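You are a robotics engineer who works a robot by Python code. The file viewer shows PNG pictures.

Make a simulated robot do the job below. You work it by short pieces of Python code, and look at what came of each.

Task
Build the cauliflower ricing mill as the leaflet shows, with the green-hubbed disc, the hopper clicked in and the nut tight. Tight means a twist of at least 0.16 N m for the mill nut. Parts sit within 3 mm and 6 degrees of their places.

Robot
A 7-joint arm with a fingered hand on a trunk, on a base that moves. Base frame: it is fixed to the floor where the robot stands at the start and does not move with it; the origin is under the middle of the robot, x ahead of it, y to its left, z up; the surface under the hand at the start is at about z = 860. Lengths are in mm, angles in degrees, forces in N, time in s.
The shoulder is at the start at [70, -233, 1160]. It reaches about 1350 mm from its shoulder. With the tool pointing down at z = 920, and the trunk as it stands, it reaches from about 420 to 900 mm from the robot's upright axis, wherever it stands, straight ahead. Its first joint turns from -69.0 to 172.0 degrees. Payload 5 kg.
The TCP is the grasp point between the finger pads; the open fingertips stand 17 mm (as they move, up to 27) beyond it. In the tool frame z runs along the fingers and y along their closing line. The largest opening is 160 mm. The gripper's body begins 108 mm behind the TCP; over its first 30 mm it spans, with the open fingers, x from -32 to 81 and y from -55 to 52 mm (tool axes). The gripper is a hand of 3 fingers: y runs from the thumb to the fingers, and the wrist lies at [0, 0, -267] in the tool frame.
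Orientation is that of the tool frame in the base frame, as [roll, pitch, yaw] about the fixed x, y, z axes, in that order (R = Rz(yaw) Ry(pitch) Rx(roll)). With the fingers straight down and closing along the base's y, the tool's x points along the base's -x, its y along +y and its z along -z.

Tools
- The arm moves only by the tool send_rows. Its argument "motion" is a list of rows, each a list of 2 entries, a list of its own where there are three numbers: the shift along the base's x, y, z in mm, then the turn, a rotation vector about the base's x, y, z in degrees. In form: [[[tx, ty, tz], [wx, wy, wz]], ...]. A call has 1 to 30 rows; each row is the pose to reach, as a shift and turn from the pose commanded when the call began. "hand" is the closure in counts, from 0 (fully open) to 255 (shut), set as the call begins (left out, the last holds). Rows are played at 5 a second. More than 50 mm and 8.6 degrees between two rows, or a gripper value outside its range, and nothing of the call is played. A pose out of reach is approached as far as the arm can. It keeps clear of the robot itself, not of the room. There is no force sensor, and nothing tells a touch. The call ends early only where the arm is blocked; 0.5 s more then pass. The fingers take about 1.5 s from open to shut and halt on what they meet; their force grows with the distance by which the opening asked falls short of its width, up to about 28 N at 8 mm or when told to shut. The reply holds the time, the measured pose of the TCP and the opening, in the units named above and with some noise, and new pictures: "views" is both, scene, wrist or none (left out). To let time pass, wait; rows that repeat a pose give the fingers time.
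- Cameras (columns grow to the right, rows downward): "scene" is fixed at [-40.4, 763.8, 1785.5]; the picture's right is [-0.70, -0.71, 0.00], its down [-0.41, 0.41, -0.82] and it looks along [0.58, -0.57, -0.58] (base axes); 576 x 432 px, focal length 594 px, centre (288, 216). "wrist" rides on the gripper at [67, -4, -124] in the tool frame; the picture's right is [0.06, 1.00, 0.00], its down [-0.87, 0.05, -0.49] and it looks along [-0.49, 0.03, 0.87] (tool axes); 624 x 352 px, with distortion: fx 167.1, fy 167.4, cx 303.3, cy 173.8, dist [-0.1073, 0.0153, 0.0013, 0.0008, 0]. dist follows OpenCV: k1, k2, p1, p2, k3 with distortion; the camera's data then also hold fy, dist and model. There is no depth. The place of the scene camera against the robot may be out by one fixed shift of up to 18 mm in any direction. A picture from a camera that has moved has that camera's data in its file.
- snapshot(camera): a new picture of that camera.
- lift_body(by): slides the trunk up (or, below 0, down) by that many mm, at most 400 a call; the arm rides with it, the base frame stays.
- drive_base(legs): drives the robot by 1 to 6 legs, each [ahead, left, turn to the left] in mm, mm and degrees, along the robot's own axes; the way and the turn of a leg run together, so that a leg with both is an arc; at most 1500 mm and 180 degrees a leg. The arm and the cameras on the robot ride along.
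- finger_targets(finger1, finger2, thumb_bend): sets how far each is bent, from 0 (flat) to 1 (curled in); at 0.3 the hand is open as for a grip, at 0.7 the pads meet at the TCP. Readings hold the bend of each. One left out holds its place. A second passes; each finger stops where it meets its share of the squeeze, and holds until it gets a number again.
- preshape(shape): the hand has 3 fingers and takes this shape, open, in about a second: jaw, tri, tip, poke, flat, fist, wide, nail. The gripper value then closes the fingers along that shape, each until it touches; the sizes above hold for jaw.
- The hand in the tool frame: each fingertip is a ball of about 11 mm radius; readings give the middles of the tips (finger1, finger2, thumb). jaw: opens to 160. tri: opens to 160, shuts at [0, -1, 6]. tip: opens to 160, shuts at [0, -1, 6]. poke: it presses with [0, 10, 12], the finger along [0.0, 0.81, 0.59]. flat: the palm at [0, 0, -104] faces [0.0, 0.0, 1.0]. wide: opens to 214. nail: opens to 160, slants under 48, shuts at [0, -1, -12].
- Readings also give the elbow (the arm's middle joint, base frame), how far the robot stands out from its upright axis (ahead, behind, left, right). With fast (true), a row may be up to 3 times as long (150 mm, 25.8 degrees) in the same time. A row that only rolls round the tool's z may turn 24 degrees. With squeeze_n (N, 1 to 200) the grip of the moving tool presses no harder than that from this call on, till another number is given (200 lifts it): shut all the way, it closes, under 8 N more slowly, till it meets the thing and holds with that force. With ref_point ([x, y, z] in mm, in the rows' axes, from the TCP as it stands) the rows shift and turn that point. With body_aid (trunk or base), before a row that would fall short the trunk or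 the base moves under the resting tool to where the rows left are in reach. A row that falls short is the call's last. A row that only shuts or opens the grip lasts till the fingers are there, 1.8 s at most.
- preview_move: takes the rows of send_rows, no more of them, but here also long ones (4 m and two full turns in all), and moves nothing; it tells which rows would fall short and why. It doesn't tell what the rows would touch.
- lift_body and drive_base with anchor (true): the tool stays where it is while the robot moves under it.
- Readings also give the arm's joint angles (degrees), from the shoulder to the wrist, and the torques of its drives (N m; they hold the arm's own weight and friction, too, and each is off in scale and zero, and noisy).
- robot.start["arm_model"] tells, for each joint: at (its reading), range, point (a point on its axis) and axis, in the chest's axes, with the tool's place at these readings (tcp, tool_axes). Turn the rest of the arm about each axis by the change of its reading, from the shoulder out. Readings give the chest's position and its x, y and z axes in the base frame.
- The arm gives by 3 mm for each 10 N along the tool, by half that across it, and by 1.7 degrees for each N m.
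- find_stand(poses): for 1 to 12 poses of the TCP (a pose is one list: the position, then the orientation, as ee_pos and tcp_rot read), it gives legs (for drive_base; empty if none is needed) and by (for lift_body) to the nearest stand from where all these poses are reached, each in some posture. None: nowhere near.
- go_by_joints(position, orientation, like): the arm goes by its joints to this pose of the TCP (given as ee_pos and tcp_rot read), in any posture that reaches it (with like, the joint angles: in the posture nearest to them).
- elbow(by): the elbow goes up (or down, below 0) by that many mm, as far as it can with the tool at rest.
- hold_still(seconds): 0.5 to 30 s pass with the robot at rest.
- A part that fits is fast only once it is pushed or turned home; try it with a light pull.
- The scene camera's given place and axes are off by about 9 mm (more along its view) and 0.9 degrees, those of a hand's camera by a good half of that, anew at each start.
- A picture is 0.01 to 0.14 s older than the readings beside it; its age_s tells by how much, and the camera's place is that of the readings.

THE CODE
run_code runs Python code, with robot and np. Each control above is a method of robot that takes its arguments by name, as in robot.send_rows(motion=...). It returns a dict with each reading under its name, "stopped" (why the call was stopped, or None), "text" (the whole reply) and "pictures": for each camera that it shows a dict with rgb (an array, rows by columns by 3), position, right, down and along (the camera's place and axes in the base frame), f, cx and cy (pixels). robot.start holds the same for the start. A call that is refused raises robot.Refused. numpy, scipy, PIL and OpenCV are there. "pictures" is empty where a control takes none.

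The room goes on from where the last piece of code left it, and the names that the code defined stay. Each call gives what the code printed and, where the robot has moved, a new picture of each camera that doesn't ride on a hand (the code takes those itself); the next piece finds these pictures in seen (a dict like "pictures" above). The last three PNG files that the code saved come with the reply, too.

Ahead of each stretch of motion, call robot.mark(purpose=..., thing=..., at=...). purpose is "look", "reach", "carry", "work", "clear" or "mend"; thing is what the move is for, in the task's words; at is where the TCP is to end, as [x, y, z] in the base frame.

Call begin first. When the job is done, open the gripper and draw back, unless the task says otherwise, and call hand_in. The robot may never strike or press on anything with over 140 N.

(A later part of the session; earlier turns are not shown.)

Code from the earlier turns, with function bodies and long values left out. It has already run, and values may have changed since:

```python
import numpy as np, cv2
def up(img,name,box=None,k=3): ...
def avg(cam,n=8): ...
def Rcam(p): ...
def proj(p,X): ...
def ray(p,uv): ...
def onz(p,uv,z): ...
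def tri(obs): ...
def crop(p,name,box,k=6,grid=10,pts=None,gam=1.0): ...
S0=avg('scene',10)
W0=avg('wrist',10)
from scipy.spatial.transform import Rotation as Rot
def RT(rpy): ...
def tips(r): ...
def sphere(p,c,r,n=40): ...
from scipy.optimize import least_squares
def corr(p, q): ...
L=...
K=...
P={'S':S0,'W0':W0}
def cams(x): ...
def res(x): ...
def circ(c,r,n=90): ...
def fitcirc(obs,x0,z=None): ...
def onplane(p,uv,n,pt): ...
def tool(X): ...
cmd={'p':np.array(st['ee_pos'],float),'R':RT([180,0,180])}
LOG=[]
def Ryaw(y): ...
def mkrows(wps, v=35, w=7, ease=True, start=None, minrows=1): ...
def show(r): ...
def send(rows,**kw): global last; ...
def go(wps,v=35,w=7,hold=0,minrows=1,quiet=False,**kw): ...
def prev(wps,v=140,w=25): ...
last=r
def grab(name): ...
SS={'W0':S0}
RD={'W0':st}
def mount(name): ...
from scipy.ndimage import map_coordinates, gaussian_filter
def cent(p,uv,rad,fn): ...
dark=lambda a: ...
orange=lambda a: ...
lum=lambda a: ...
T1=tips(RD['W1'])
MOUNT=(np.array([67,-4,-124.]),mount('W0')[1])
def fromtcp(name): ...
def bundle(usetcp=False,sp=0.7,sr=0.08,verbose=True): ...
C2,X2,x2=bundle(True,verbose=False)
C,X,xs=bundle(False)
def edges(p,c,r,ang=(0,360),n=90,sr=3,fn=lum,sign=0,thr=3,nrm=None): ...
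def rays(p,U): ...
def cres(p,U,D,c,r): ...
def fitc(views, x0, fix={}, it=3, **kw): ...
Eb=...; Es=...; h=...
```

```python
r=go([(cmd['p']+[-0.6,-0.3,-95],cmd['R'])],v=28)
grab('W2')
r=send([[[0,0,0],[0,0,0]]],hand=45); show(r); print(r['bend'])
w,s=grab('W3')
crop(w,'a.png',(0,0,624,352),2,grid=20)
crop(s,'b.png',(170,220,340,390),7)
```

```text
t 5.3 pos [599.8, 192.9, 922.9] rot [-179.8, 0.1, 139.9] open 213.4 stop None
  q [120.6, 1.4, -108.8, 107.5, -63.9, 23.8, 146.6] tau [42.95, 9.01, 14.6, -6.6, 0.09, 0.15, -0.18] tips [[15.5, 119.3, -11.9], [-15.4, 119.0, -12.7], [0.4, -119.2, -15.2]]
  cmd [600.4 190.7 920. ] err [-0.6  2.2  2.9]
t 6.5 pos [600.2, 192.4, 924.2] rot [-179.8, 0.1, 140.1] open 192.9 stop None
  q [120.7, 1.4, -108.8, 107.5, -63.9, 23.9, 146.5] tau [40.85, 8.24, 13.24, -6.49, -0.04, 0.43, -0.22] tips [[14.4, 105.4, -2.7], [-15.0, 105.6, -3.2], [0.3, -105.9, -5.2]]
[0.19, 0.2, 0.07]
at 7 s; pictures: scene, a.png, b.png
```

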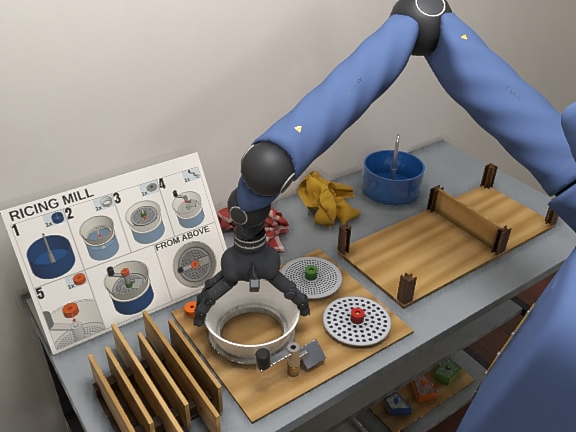

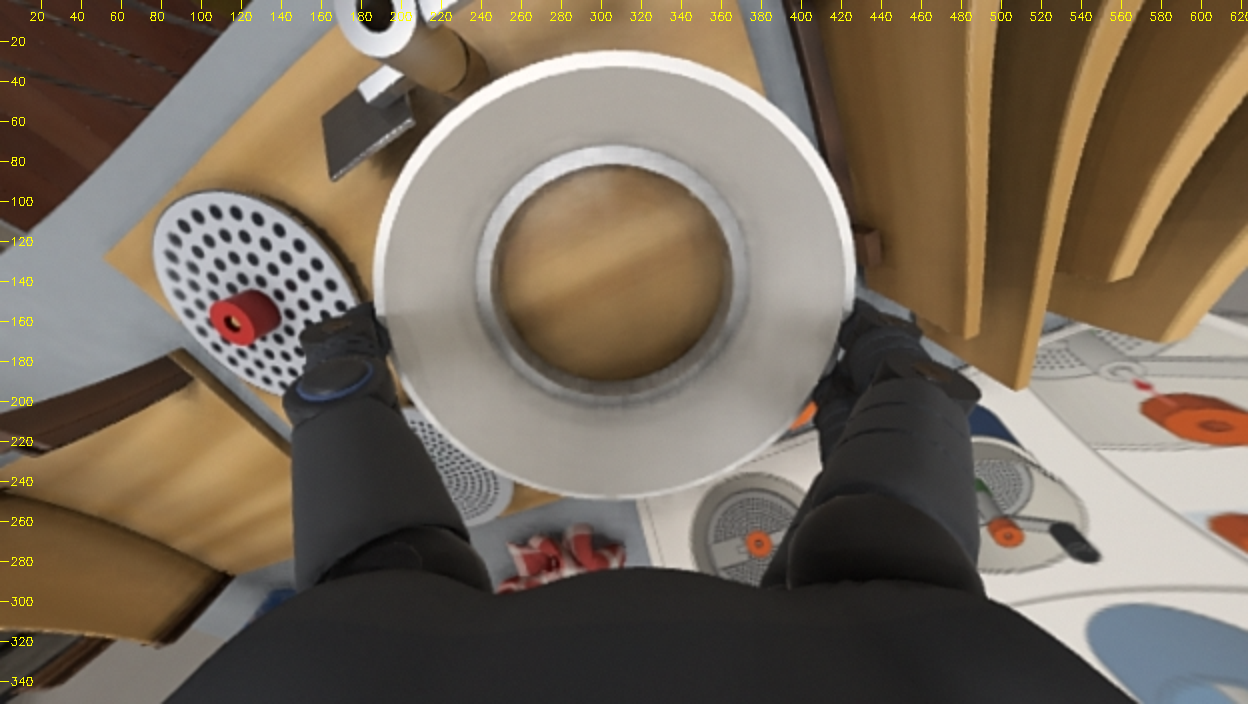

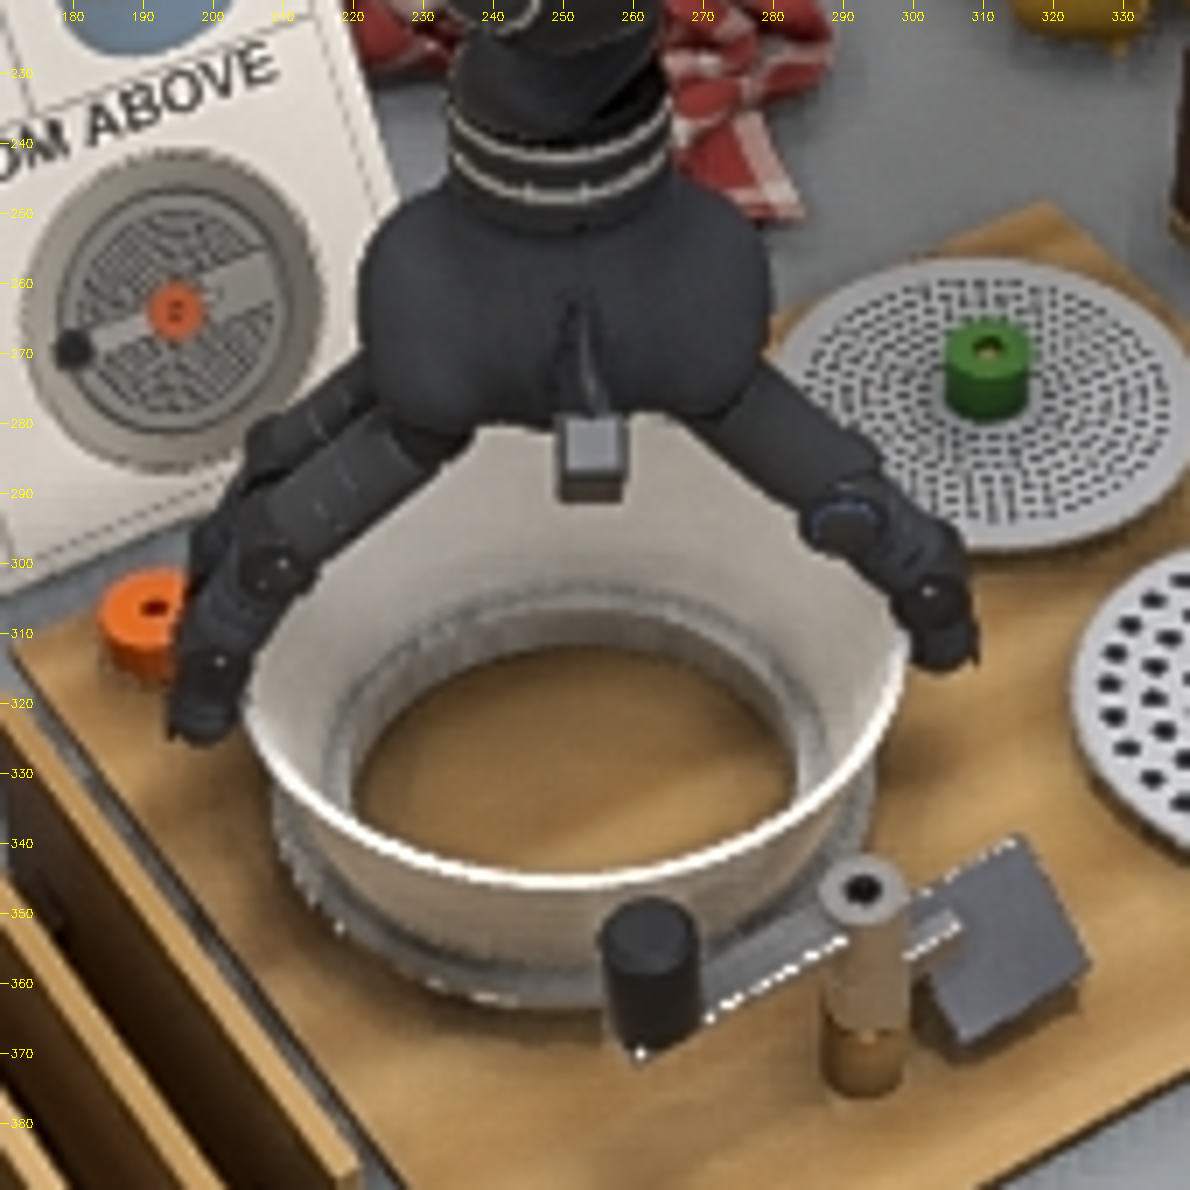

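```python
robot.mark(purpose='carry',thing='hopper',at=[746,-476,1000])
p0=cmd['p'].copy()
rows=[[[0,0,z],[0,0,0]] for z in (4,12,26,46,68,85,92)]
r=send(rows); show(r)
w,s=grab('W4')
crop(w,'a.png',(0,0,624,352),2,grid=20)
crop(s,'b.png',(170,190,340,380),7)
```

```text
t 8.3 pos [598.1, 193.2, 1016.0] rot [179.9, -0.1, 139.9] open 192.8 stop None
  q [126.8, 2.8, -105.4, 105.8, -66.6, 31.5, 144.6] tau [41.4, 9.54, 13.95, -8.88, -0.03, 0.32, -0.14] tips [[14.4, 105.4, -2.7], [-15.0, 105.6, -3.2], [-1.1, -106.1, -3.9]]
at 8 s; pictures: scene, a.png, b.png
```

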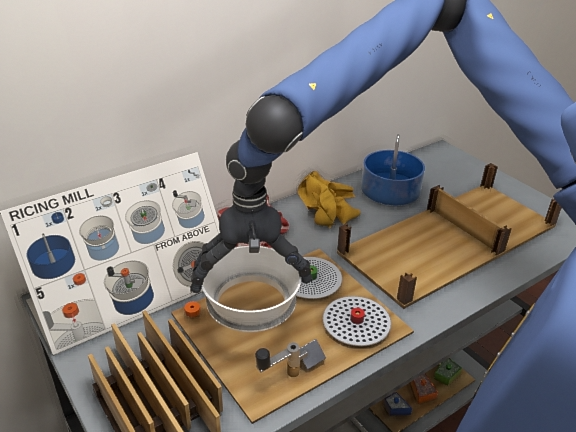

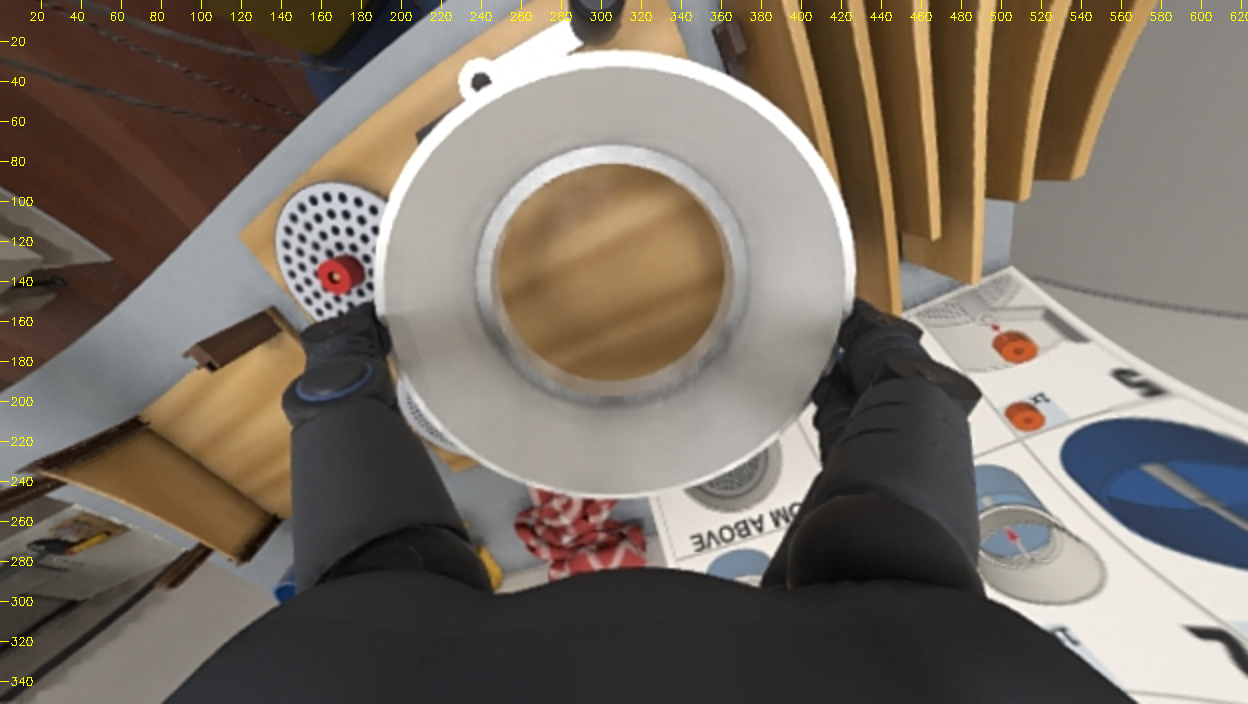

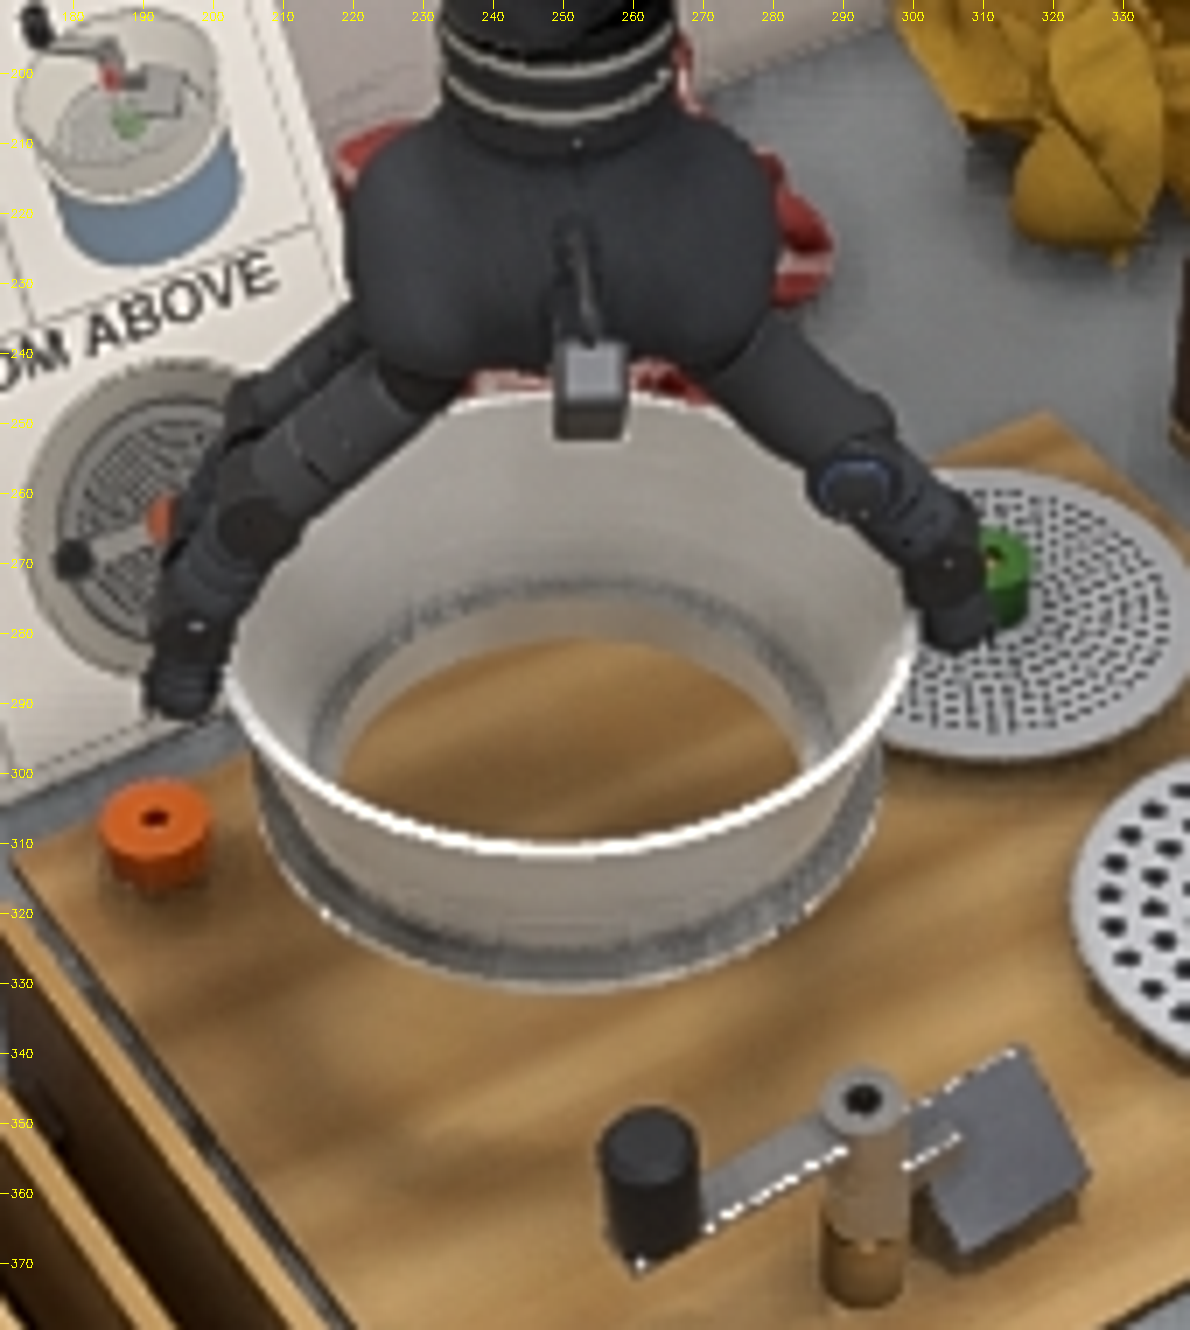

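```python
wps=[((620,100,1075),Ryaw(140)),((690,-200,1125),Ryaw(140)),((746,-477,1120),Ryaw(140))]
prev(wps)
r=go(wps,v=42)
w,s=grab('W5')
for n in ['W1','W2','W3','W4','W5']: print(n,mount(n)[0])
print(r['chest position'],r['chest axes'])
crop(w,'a.png',(0,0,624,352),2,grid=20)
crop(s,'b.png',(330,30,480,220),6)
```

```text
every row is in reach
fingertips at the last pose, as now bent (base frame): [[801.0, -385.0, 1125.0], [824.0, -405.0, 1125.0], [677.0, -557.0, 1126.0]]
t 12.3 pos [744.8, -476.0, 1119.2] rot [179.9, -0.3, 140.0] open 192.8 stop None
  q [147.4, 43.4, -143.3, 94.1, -80.6, 37.0, 74.8] tau [37.0, -21.59, 14.41, -9.78, -0.07, 0.33, -0.25] tips [[14.4, 105.4, -2.7], [-15.0, 104.6, -2.8], [0.2, -104.6, -4.3]]
  cmd [ 746. -477. 1120.] err [-1.2  1.  -0.8]
W1 [  65.92   -6.98 -125.59]
W2 [  65.3    -5.54 -125.5 ]
W3 [  65.47   -4.65 -124.9 ]
W4 [  63.56   -4.36 -123.3 ]
W5 [  64.35   -3.22 -125.67]
[3.6, -5.7, 1159.7] [[1.0, 0.0, -0.0041], [0.0, 1.0, 0.0048], [0.0041, -0.0048, 1.0]]
at 12 s; pictures: scene, a.png, b.png
```

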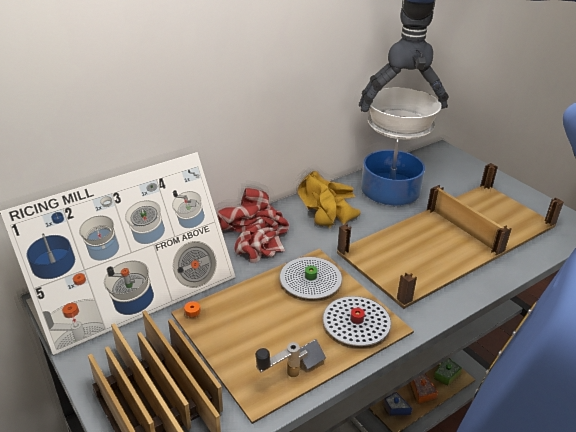

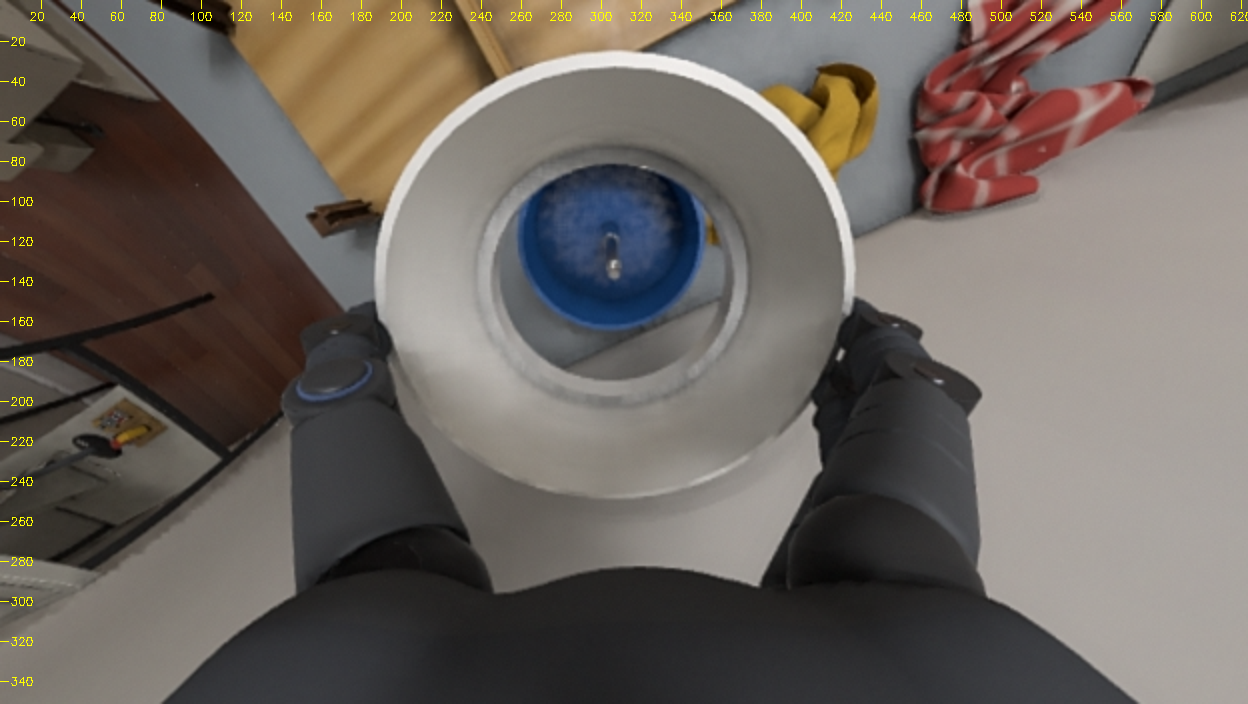

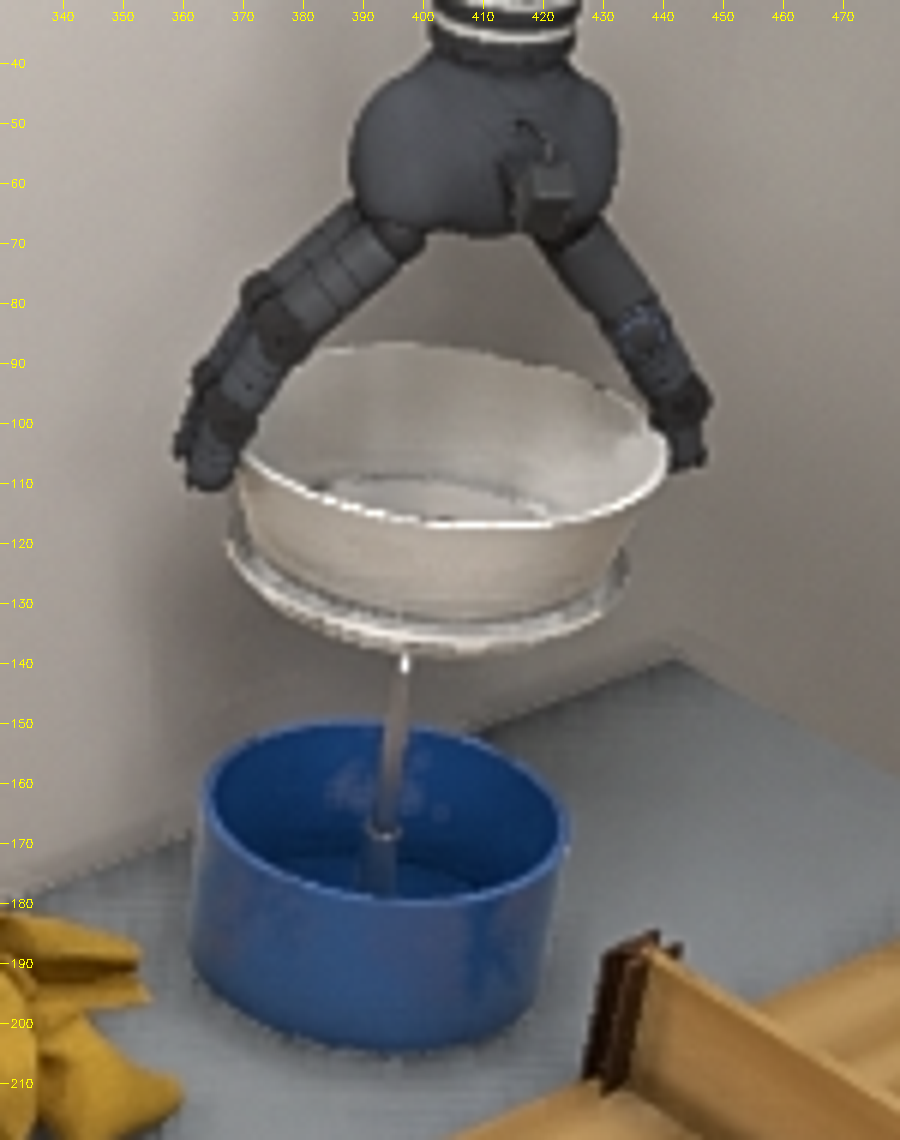

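```python
CM={'W0':((796.9,76.3,1121.5),180),'W1':((601,191,1015),140),'W2':((600.4,190.7,920),140),'W3':((600.4,190.7,920),140),'W4':((600.4,190.7,1012),140),'W5':((746,-477,1120),140)}
for n,(p,y) in CM.items():
    Rt=Rcam(P[n]).T@MOUNT[1]
    print(n,'cam-derived tcp - cmd',P[n]['position']-Rt@np.array([65.5,-3.9,-126.6])-p,'read-cmd',np.array(RD[n]['ee_pos'])-p,'rot err',np.degrees(Rot.from_matrix(Rt@Ryaw(y).T).as_rotvec()))
crop(P['W5'],'a.png',(235,65,380,210),8,gam=0.8)
crop(P['W2'],'b.png',(40,0,260,200),6)
crop(P['W2'],'c.png',(200,170,420,310),6)
```

```text
W0 cam-derived tcp - cmd [-0.  0.  0.] read-cmd [0. 0. 0.] rot err [ 0.  0. -0.]
W1 cam-derived tcp - cmd [-2.45  0.48  0.85] read-cmd [-0.1  2.8  1.8] rot err [-0.32  0.08 -0.09]
W2 cam-derived tcp - cmd [-1.41  0.67  1.88] read-cmd [-0.6  2.2  2.9] rot err [-0.29  0.01 -0.1 ]
W3 cam-derived tcp - cmd [-0.59  0.83  2.62] read-cmd [-0.2  1.7  4.2] rot err [-0.27 -0.04 -0.08]
W4 cam-derived tcp - cmd [-1.03  0.41  0.88] read-cmd [-2.3  2.5  4. ] rot err [-0.08 -0.03 -0.12]
W5 cam-derived tcp - cmd [ 0.12  0.34 -1.6 ] read-cmd [-1.2  1.  -0.8] rot err [ 0.1   0.14 -0.07]
at 12 s; pictures: a.png, b.png, c.png
```

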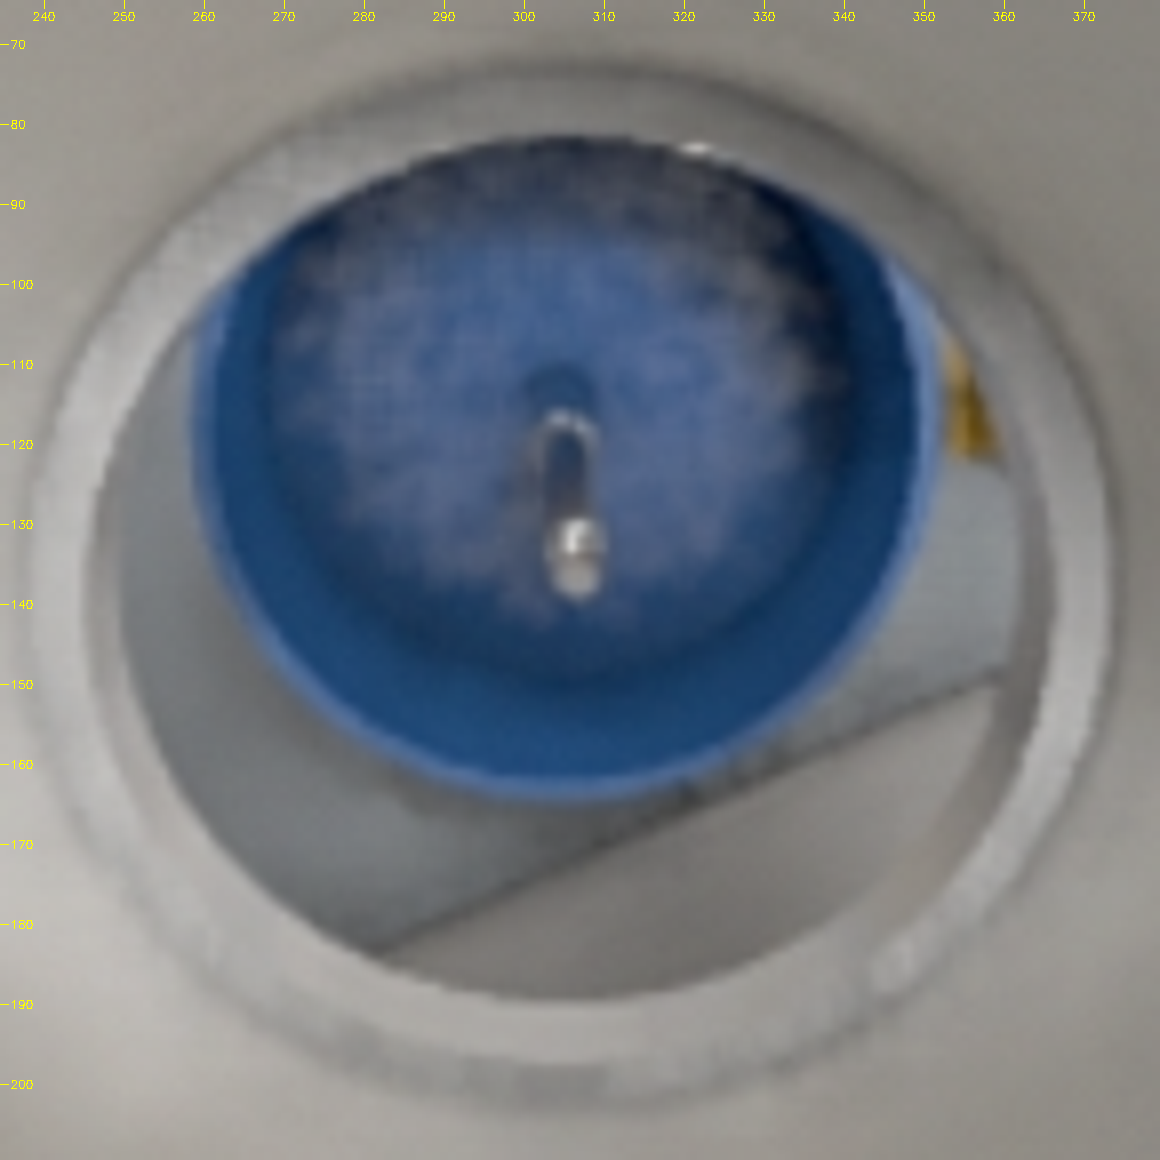

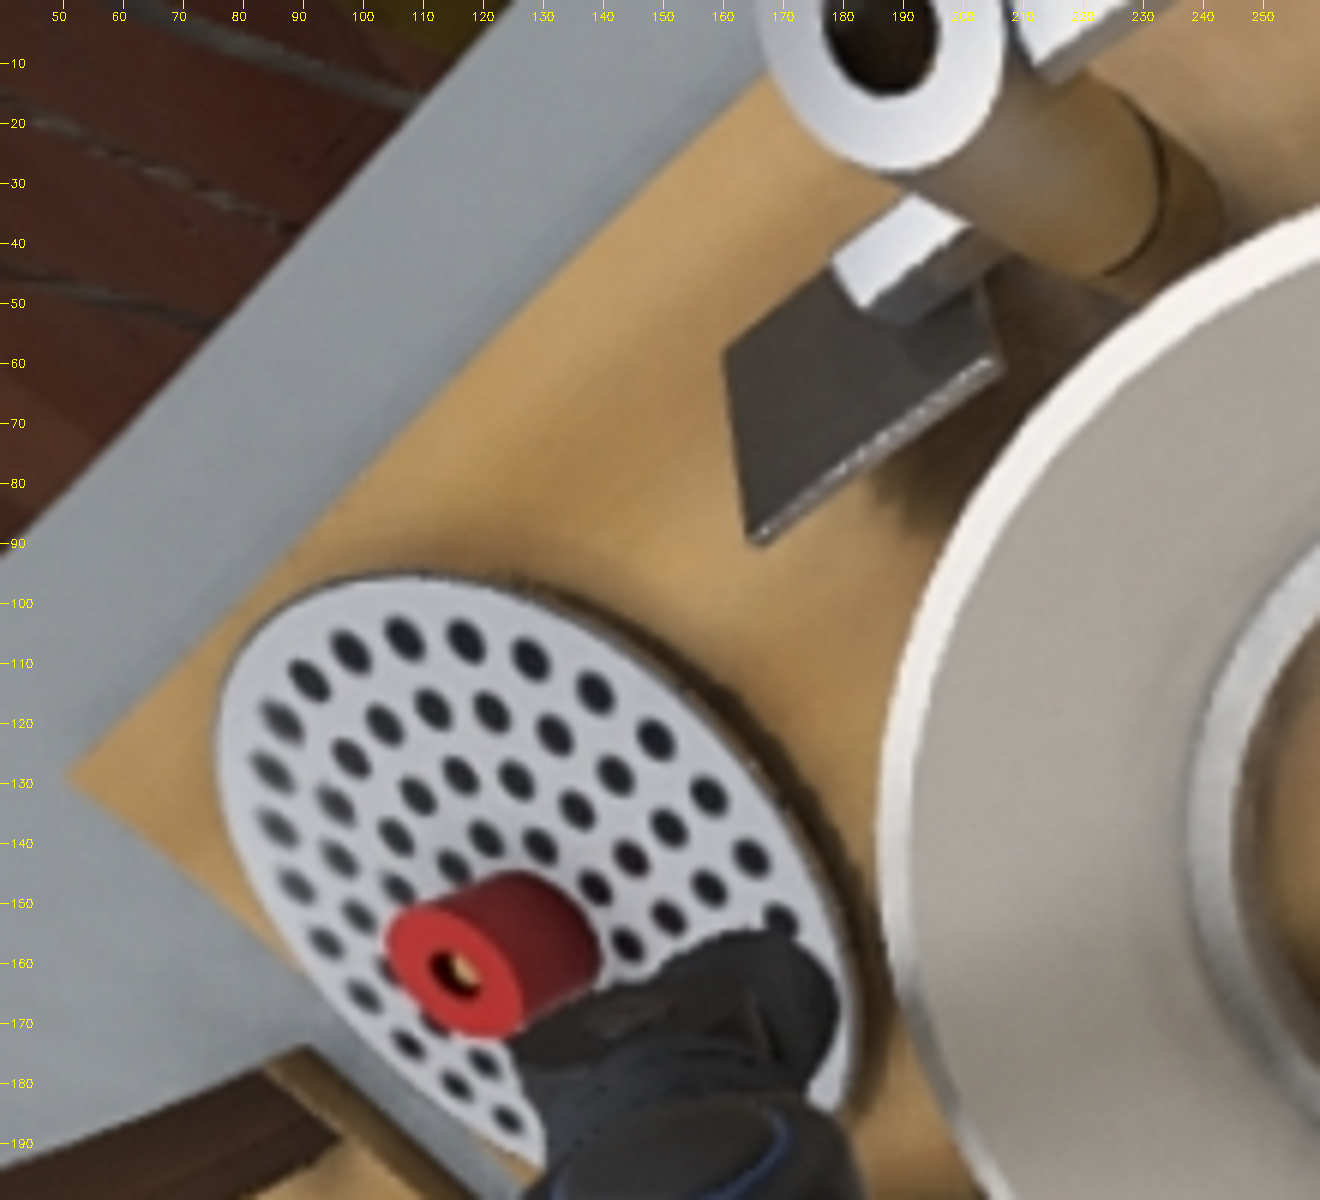

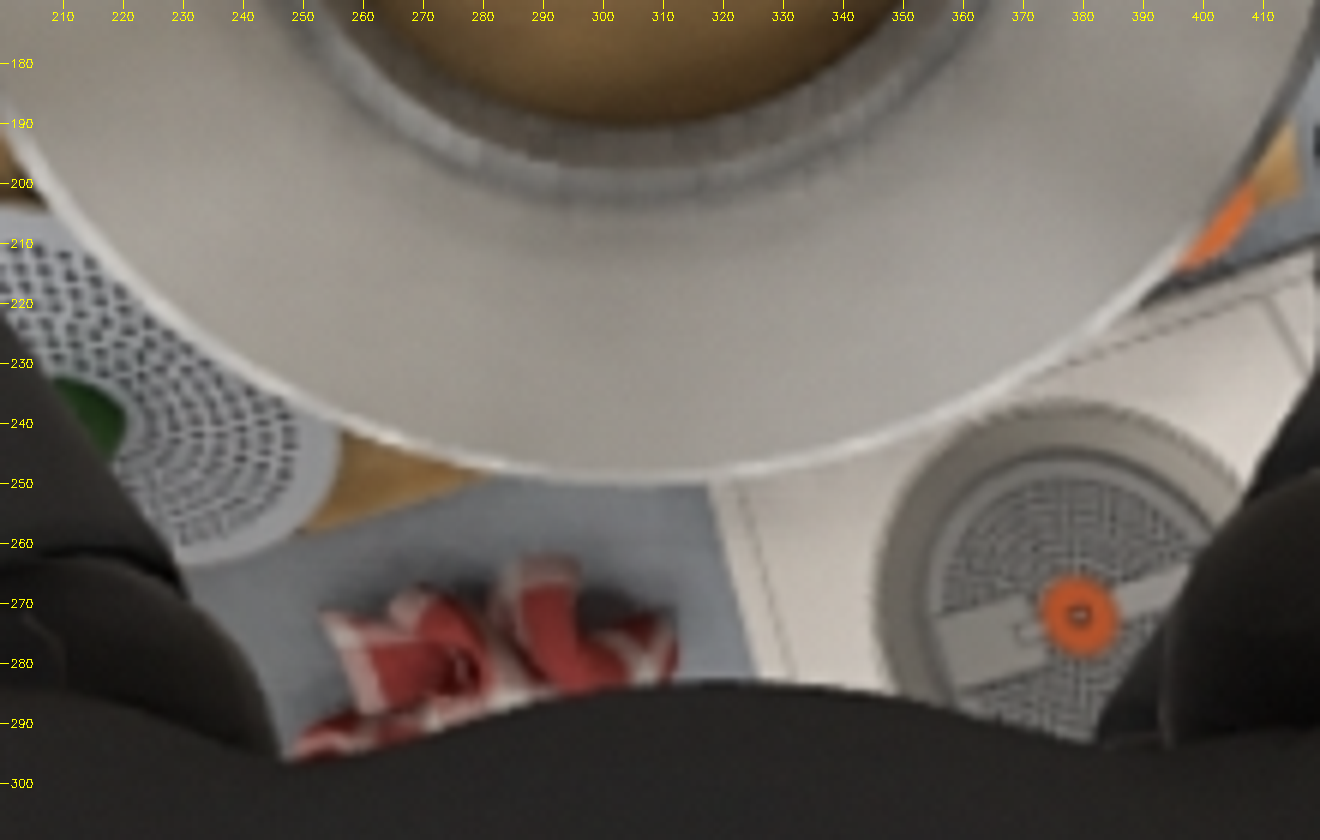

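```python
L['red'].append(('W2',(115.5,162))); L['trayNR'].append(('W2',(50.5,129))); L['bl2'].append(('W2',(160,58.5)))
L['lfnut'].append(('W2',cent(P['W2'],(379.6,272),10,orange)))
L['shoulder'].append(('W5',(305,119.3)))
L['tip']=[('S',(397.8,135)),('W5',(306.6,136.3))]
C,X,xs=bundle(False,sp=0.3,sr=0.05,verbose=False)
blue=lambda a:a[...,2]; green=lambda a:a[...,1]
CI={}
def addc(name,views,x0,**kw):
    x,Es=fitc([(C[v],o) for v,o in views],x0,**kw); CI[name]=(x,[(v,E) for (v,o),E in zip(views,Es)]); print(name,x); return x,Es
addc('hop',[('W0',{}),('W1',{}),('W2',{}),('S',dict(sr=1.5))],[599,192,934,96.4],sign=-1,sr=2.5,n=48)
addc('disc',[('W0',{}),('W1',{}),('S',dict(sr=1.5))],[631.5,-19,875,71.8],sign=-1,sr=2,fn=blue,n=40)
addc('rdisc',[('W1',{}),('W2',{}),('S',dict(sr=1.5))],[469.5,9.7,875,71.8],sign=-1,sr=2,fn=blue,n=40)
x,Es=addc('bowl',[('W0',dict(sr=4)),('W5',dict(sr=2,ang=(-150,70))),('S',dict(sr=1.5))],[747,-477,941.5,80.8],sign=1,fn=green,n=48)
crop(P['W5'],'a.png',(235,65,380,210),8,pts=Es[1])
def bundle2(sp=0.3,sr=0.05,verbose=True,xinit=None):
    names=list(L); cn=list(CI)
    views=[k for k in P if k!='S' and (any(c==k for n in names for c,_ in L[n]) or any(v==k for n in cn for v,_ in CI[n][1]))]
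    nv=len(views); o0=12+6*nv; o1=o0+3*len(names)
    def cams(x,allv=False):
        C={'S':corr(P['S'],x[:6])}
        for k in (P if allv else views):
            if k=='S': continue
            q=x[6:12].copy()
            if k in views: j=views.index(k); q=q+x[12+6*j:18+6*j]
            C[k]=corr(P[k],q)
        return C
    DC={(n,v):rays(P[v],E)@Rcam(P[v]).T for n in cn for v,E in CI[n][1] if len(E)}
    def res(x):
        C=cams(x); r=[x[:3]/0.6,x[3:6]/10,x[6:9]/0.35,x[9:12]/3,(x[12:o0].reshape(-1,6)/np.array([sr]*3+[sp]*3)).ravel()]
        for i,n in enumerate(names):
            Xn=x[o0+3*i:o0+3+3*i]
            for c,uv in L[n]: r.append((proj(C[c],Xn)[0]-uv)/(0.7 if n[:4] in('tray','leaf','b1','bl1','bl2','shou','tip') else 0.35))
            if n.startswith('tray'): r.append([(Xn[2]-864)/4])
        for i,n in enumerate(cn):
            y=x[o1+4*i:o1+4*i+4]
            for v,E in CI[n][1]:
                if len(E): r.append(cres(C[v],E,DC[n,v]@Rcam(C[v]),y[:3],y[3])/0.5)
        for c,Xk,uv,sg in K:
            if c in C: r.append((proj(C[c],Xk)[0]-uv)/sg)
        return np.concatenate(r)
    x0=np.r_[xs[:12],np.zeros(o0-12),np.concatenate([tri([(corr(P[c],xs[:6] if c=='S' else xs[6:12]),uv) for c,uv in L[n]])[0] for n in names]),np.concatenate([CI[n][0] for n in cn])]
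    o=least_squares(res,x0,loss='cauchy',f_scale=1.5,max_nfev=25); x=o.x; Cn=cams(x,True)
    Xn={n:x[o0+3*i:o0+3+3*i] for i,n in enumerate(names)}
    for i,n in enumerate(cn): Xn['c_'+n]=x[o1+4*i:o1+4*i+4]
    cov=np.linalg.inv(o.jac.T@o.jac)
    print('cost',o.cost,'S',x[:6],'W',x[6:12],'sd',np.sqrt(np.diag(cov))[6:12]); 
    if verbose:
        print({k:x[12+6*j:18+6*j] for j,k in enumerate(views)})
        for n in names: print(n,Xn[n],[ (c,np.round(proj(Cn[c],Xn[n])[0]-uv,1).tolist()) for c,uv in L[n]])
    for n in cn: print(n,Xn['c_'+n])
    return Cn,Xn,x
import time; t0=time.time()
C,X,xs=bundle2(); print(time.time()-t0)
```

```text
cost 20.734274441876057 S [ 0.41 -0.73  0.88 13.65  3.71  0.23] W [-0.31 -0.48 -0.19 -2.5   1.34 -1.95]
  n [24, 48, 42, 48] med res 0.21
hop [598.55 193.47 934.93  96.08]
  n [27, 40, 38] med res 0.2
disc [631.7  -16.8  875.37  71.46]
  n [36, 33, 40] med res 0.2
rdisc [469.94   9.99 874.14  71.03]
  n [25, 43, 47] med res 0.19
bowl [ 746.29 -471.47  941.36   79.99]
cost 74.31339455601876 S [ 0.44 -0.9   0.86  9.71  3.35  2.15] W [-0.38 -0.38 -0.33 -3.05  1.26 -2.31] sd [0.09 0.11 0.07 0.77 0.74 1.18]
{'W0': array([-0.02,  0.03,  0.01, -0.19, -0.09,  0.04]), 'W1': array([ 0.01, -0.01,  0.01,  2.04,  1.02, -0.15]), 'W2': array([ 0.  , -0.01, -0.02,  0.02, -0.09,  0.08]), 'W5': array([ 0.  , -0.  , -0.  ,  0.02,  0.02,  0.  ])}
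hub [630.54 -17.22 896.23] [('S', [0.2, 0.2]), ('W0', [0.1, -0.0]), ('W1', [0.1, 0.6])]
nut [730.68 244.54 885.39] [('S', [0.3, 0.2]), ('W0', [0.1, 0.1]), ('W1', [0.0, 0.1])]
trayFR [ 697.2  -119.02  863.4 ] [('S', [0.2, -0.3]), ('W0', [0.2, 0.0]), ('W1', [0.0, -0.1])]
trayFL [765.92 274.34 865.42] [('S', [-0.4, 0.0]), ('W0', [-0.1, -0.2]), ('W1', [-0.2, 0.1])]
shoulder [ 743.16 -470.41  932.12] [('S', [-0.0, -0.5]), ('W0', [0.2, -0.5]), ('W5', [0.1, 0.2])]
leafBR [761.27  99.59 862.37] [('S', [-0.0, -0.5]), ('W0', [-0.1, -0.0]), ('W1', [0.1, -0.6])]
red [469.53  12.83 896.91] [('S', [-0.1, 0.2]), ('W1', [-0.0, 0.3]), ('W2', [-0.1, -0.1])]
trayNR [372.56 -60.1  863.4 ] [('S', [-0.0, 0.1]), ('W1', [-0.0, -0.0]), ('W2', [-0.0, 0.1])]
crank [470.98 203.96 938.79] [('S', [0.0, -0.0]), ('W1', [0.0, -0.0])]
bl1 [474.83 135.96 906.02] [('S', [0.1, -0.1]), ('W1', [0.1, -0.0])]
bl2 [442.37 139.21 880.49] [('S', [-0.0, -0.0]), ('W1', [0.0, -0.5]), ('W2', [-0.0, 0.3])]
lfnut [805.71 176.27 918.  ] [('S', [0.1, -0.1]), ('W0', [0.3, 0.1]), ('W1', [-0.1, 0.1]), ('W2', [-0.1, -0.2])]
lfknob [812.29 211.19 917.44] [('S', [0.0, -0.0]), ('W0', [0.1, 0.1]), ('W1', [-0.1, -0.0])]
lfnut5 [876.91 409.03 971.63] [('S', [-0.0, -0.0]), ('W1', [-0.0, -0.0])]
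b1 [688.85 326.59 934.43] [('S', [-1.0, -0.2]), ('W0', [-0.3, -0.6])]
tip [ 745.76 -472.2  1031.78] [('S', [-0.1, -0.0]), ('W5', [-0.0, -0.0])]
hop [598.38 193.6  935.22  96.13]
disc [631.19 -16.98 875.49  71.41]
rdisc [469.41  11.3  875.36  70.82]
bowl [ 744.87 -471.51  942.07   79.88]
24.72794532775879
at 12 s; pictures: a.png
```

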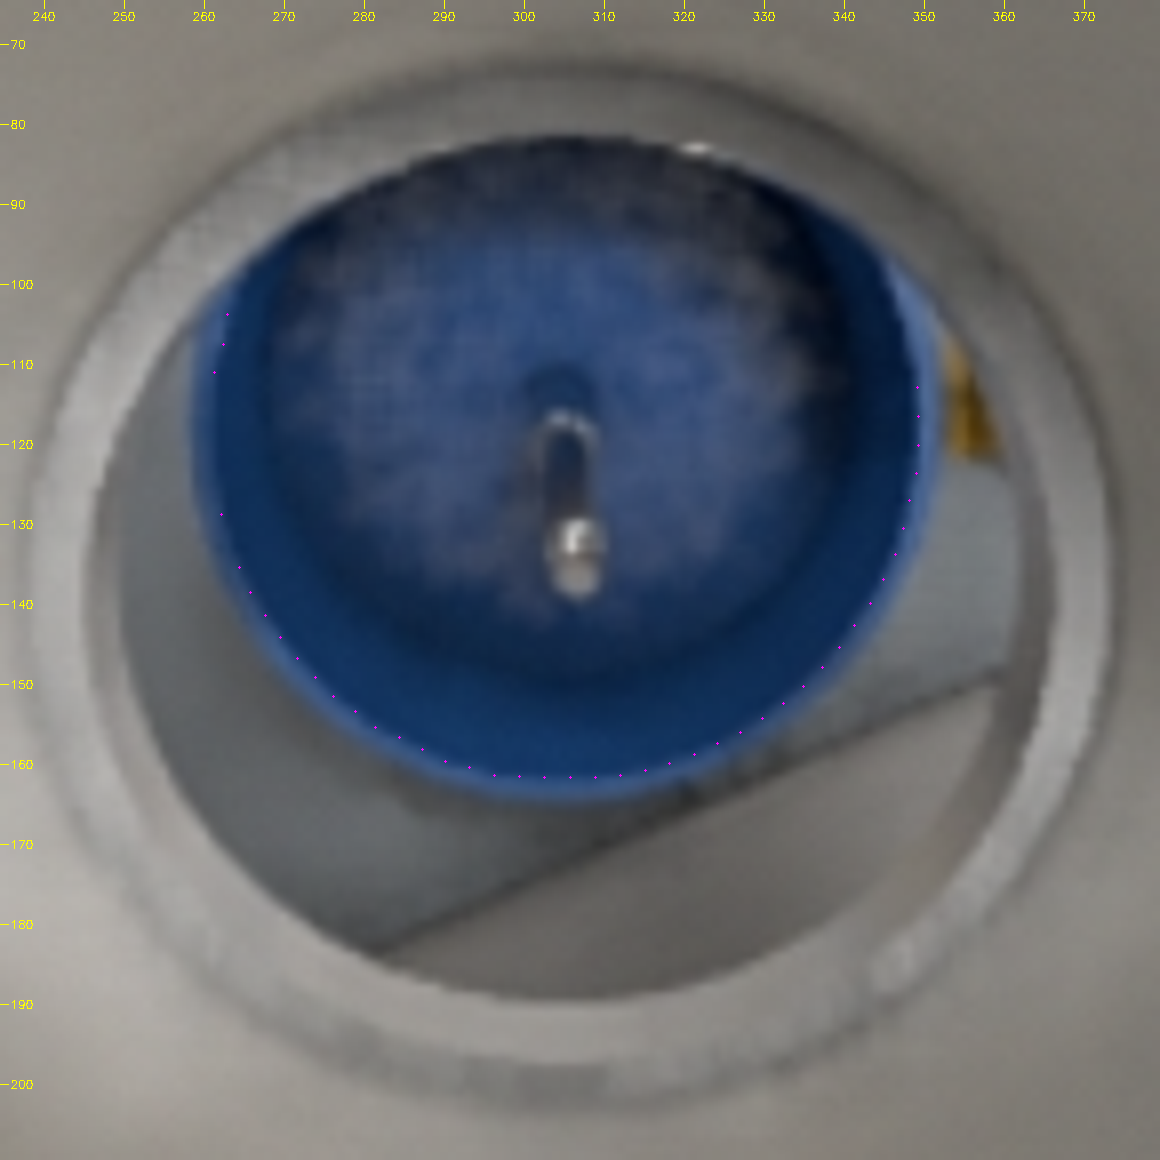

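```python
def cw(name): return corr(P[name],xs[6:12])
c2=C['W2']
for nm,x0,kw in [('throat bottom',[598.4,193.6,864,65],dict(sign=0,fn=lambda a:a[...,0]-a[...,2])),('ledge top',[598.4,193.6,880,65.3],dict(sign=1,fn=blue))]:
    x,Es=fitc([(C['W2'],dict(ang=(-130,50)) if nm[0]=='t' else {}),(C['S'],dict(ang=(-130,50),sr=1.5))],x0,sr=2,**kw); print(nm,x)
c5=cw('W5')
rim,E1=fitc([(c5,dict(ang=(40,240)))],[746,-477,1131,96.1],fix={3:96.1},sign=-1,sr=4,fn=blue); print('rim',rim)
rim2,E2=fitc([(c5,{})],rim,fix={3:96.1},sign=-1,sr=1.5,fn=blue); print('rim all',rim2)
th,E3=fitc([(c5,dict(ang=(-130,50)))],[746,-477,rim[2]-70,65.3],fix={2:rim[2]-71},sign=1,sr=3,fn=lum); print('throat',th)
lt,E4=fitc([(c5,dict(ang=(50,230)))],[746,-477,rim[2]-55,65.3],fix={2:rim[2]-55},sign=1,sr=3,fn=lum); print('ledge',lt)
b,E5=fitc([(c5,dict(ang=(-150,70)))],X['c_bowl'],fix={2:942},sign=1,fn=green,sr=2); print('bowl',b)
b2,E6=fitc([(c5,dict(ang=(-130,40)))],[745,-471,942,84],fix={2:942},sign=1,fn=lambda a:a[...,0]-a[...,2],sr=2); print('bowl outer',b2)
crop(P['W5'],'a.png',(175,15,440,260),5,pts=np.vstack(E2+E3+E4+E5+E6))
s5=corr(SS['W5'],xs[:6])
print(fitc([(s5,{})],rim,fix={3:96.1,2:rim[2]},sign=-1,sr=2,fn=blue)[0])
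crop(s5,'b.png',(350,80,460,150),12,pts=np.vstack([proj(s5,circ(rim[:3],96.1)),proj(s5,circ(rim[:3]-[0,0,57],88)),proj(s5,circ(rim[:3]-[0,0,71],79))]))
```

```text
n [89, 90] med res 0.1
throat bottom [597.27 194.06 866.29  65.08]
  n [90, 90] med res 0.1
ledge top [598.01 193.7  881.14  65.67]
  n [84] med res 0.11
rim [ 745.41 -474.26 1130.41   96.1 ]
  n [69] med res 0.2
rim all [ 745.21 -474.04 1129.82   96.1 ]
  n [73] med res 0.1
throat [ 744.59 -473.46 1059.41   66.33]
  n [86] med res 0.25
ledge [ 745.75 -474.72 1075.41   66.42]
  n [82] med res 0.1
bowl [ 744.79 -471.58  942.     79.9 ]
  n [90] med res 0.1
bowl outer [ 745.32 -472.14  942.     84.66]
  n [72] med res 0.2
[ 743.22 -471.77 1130.41   96.1 ]
at 12 s; pictures: a.png, b.png
```

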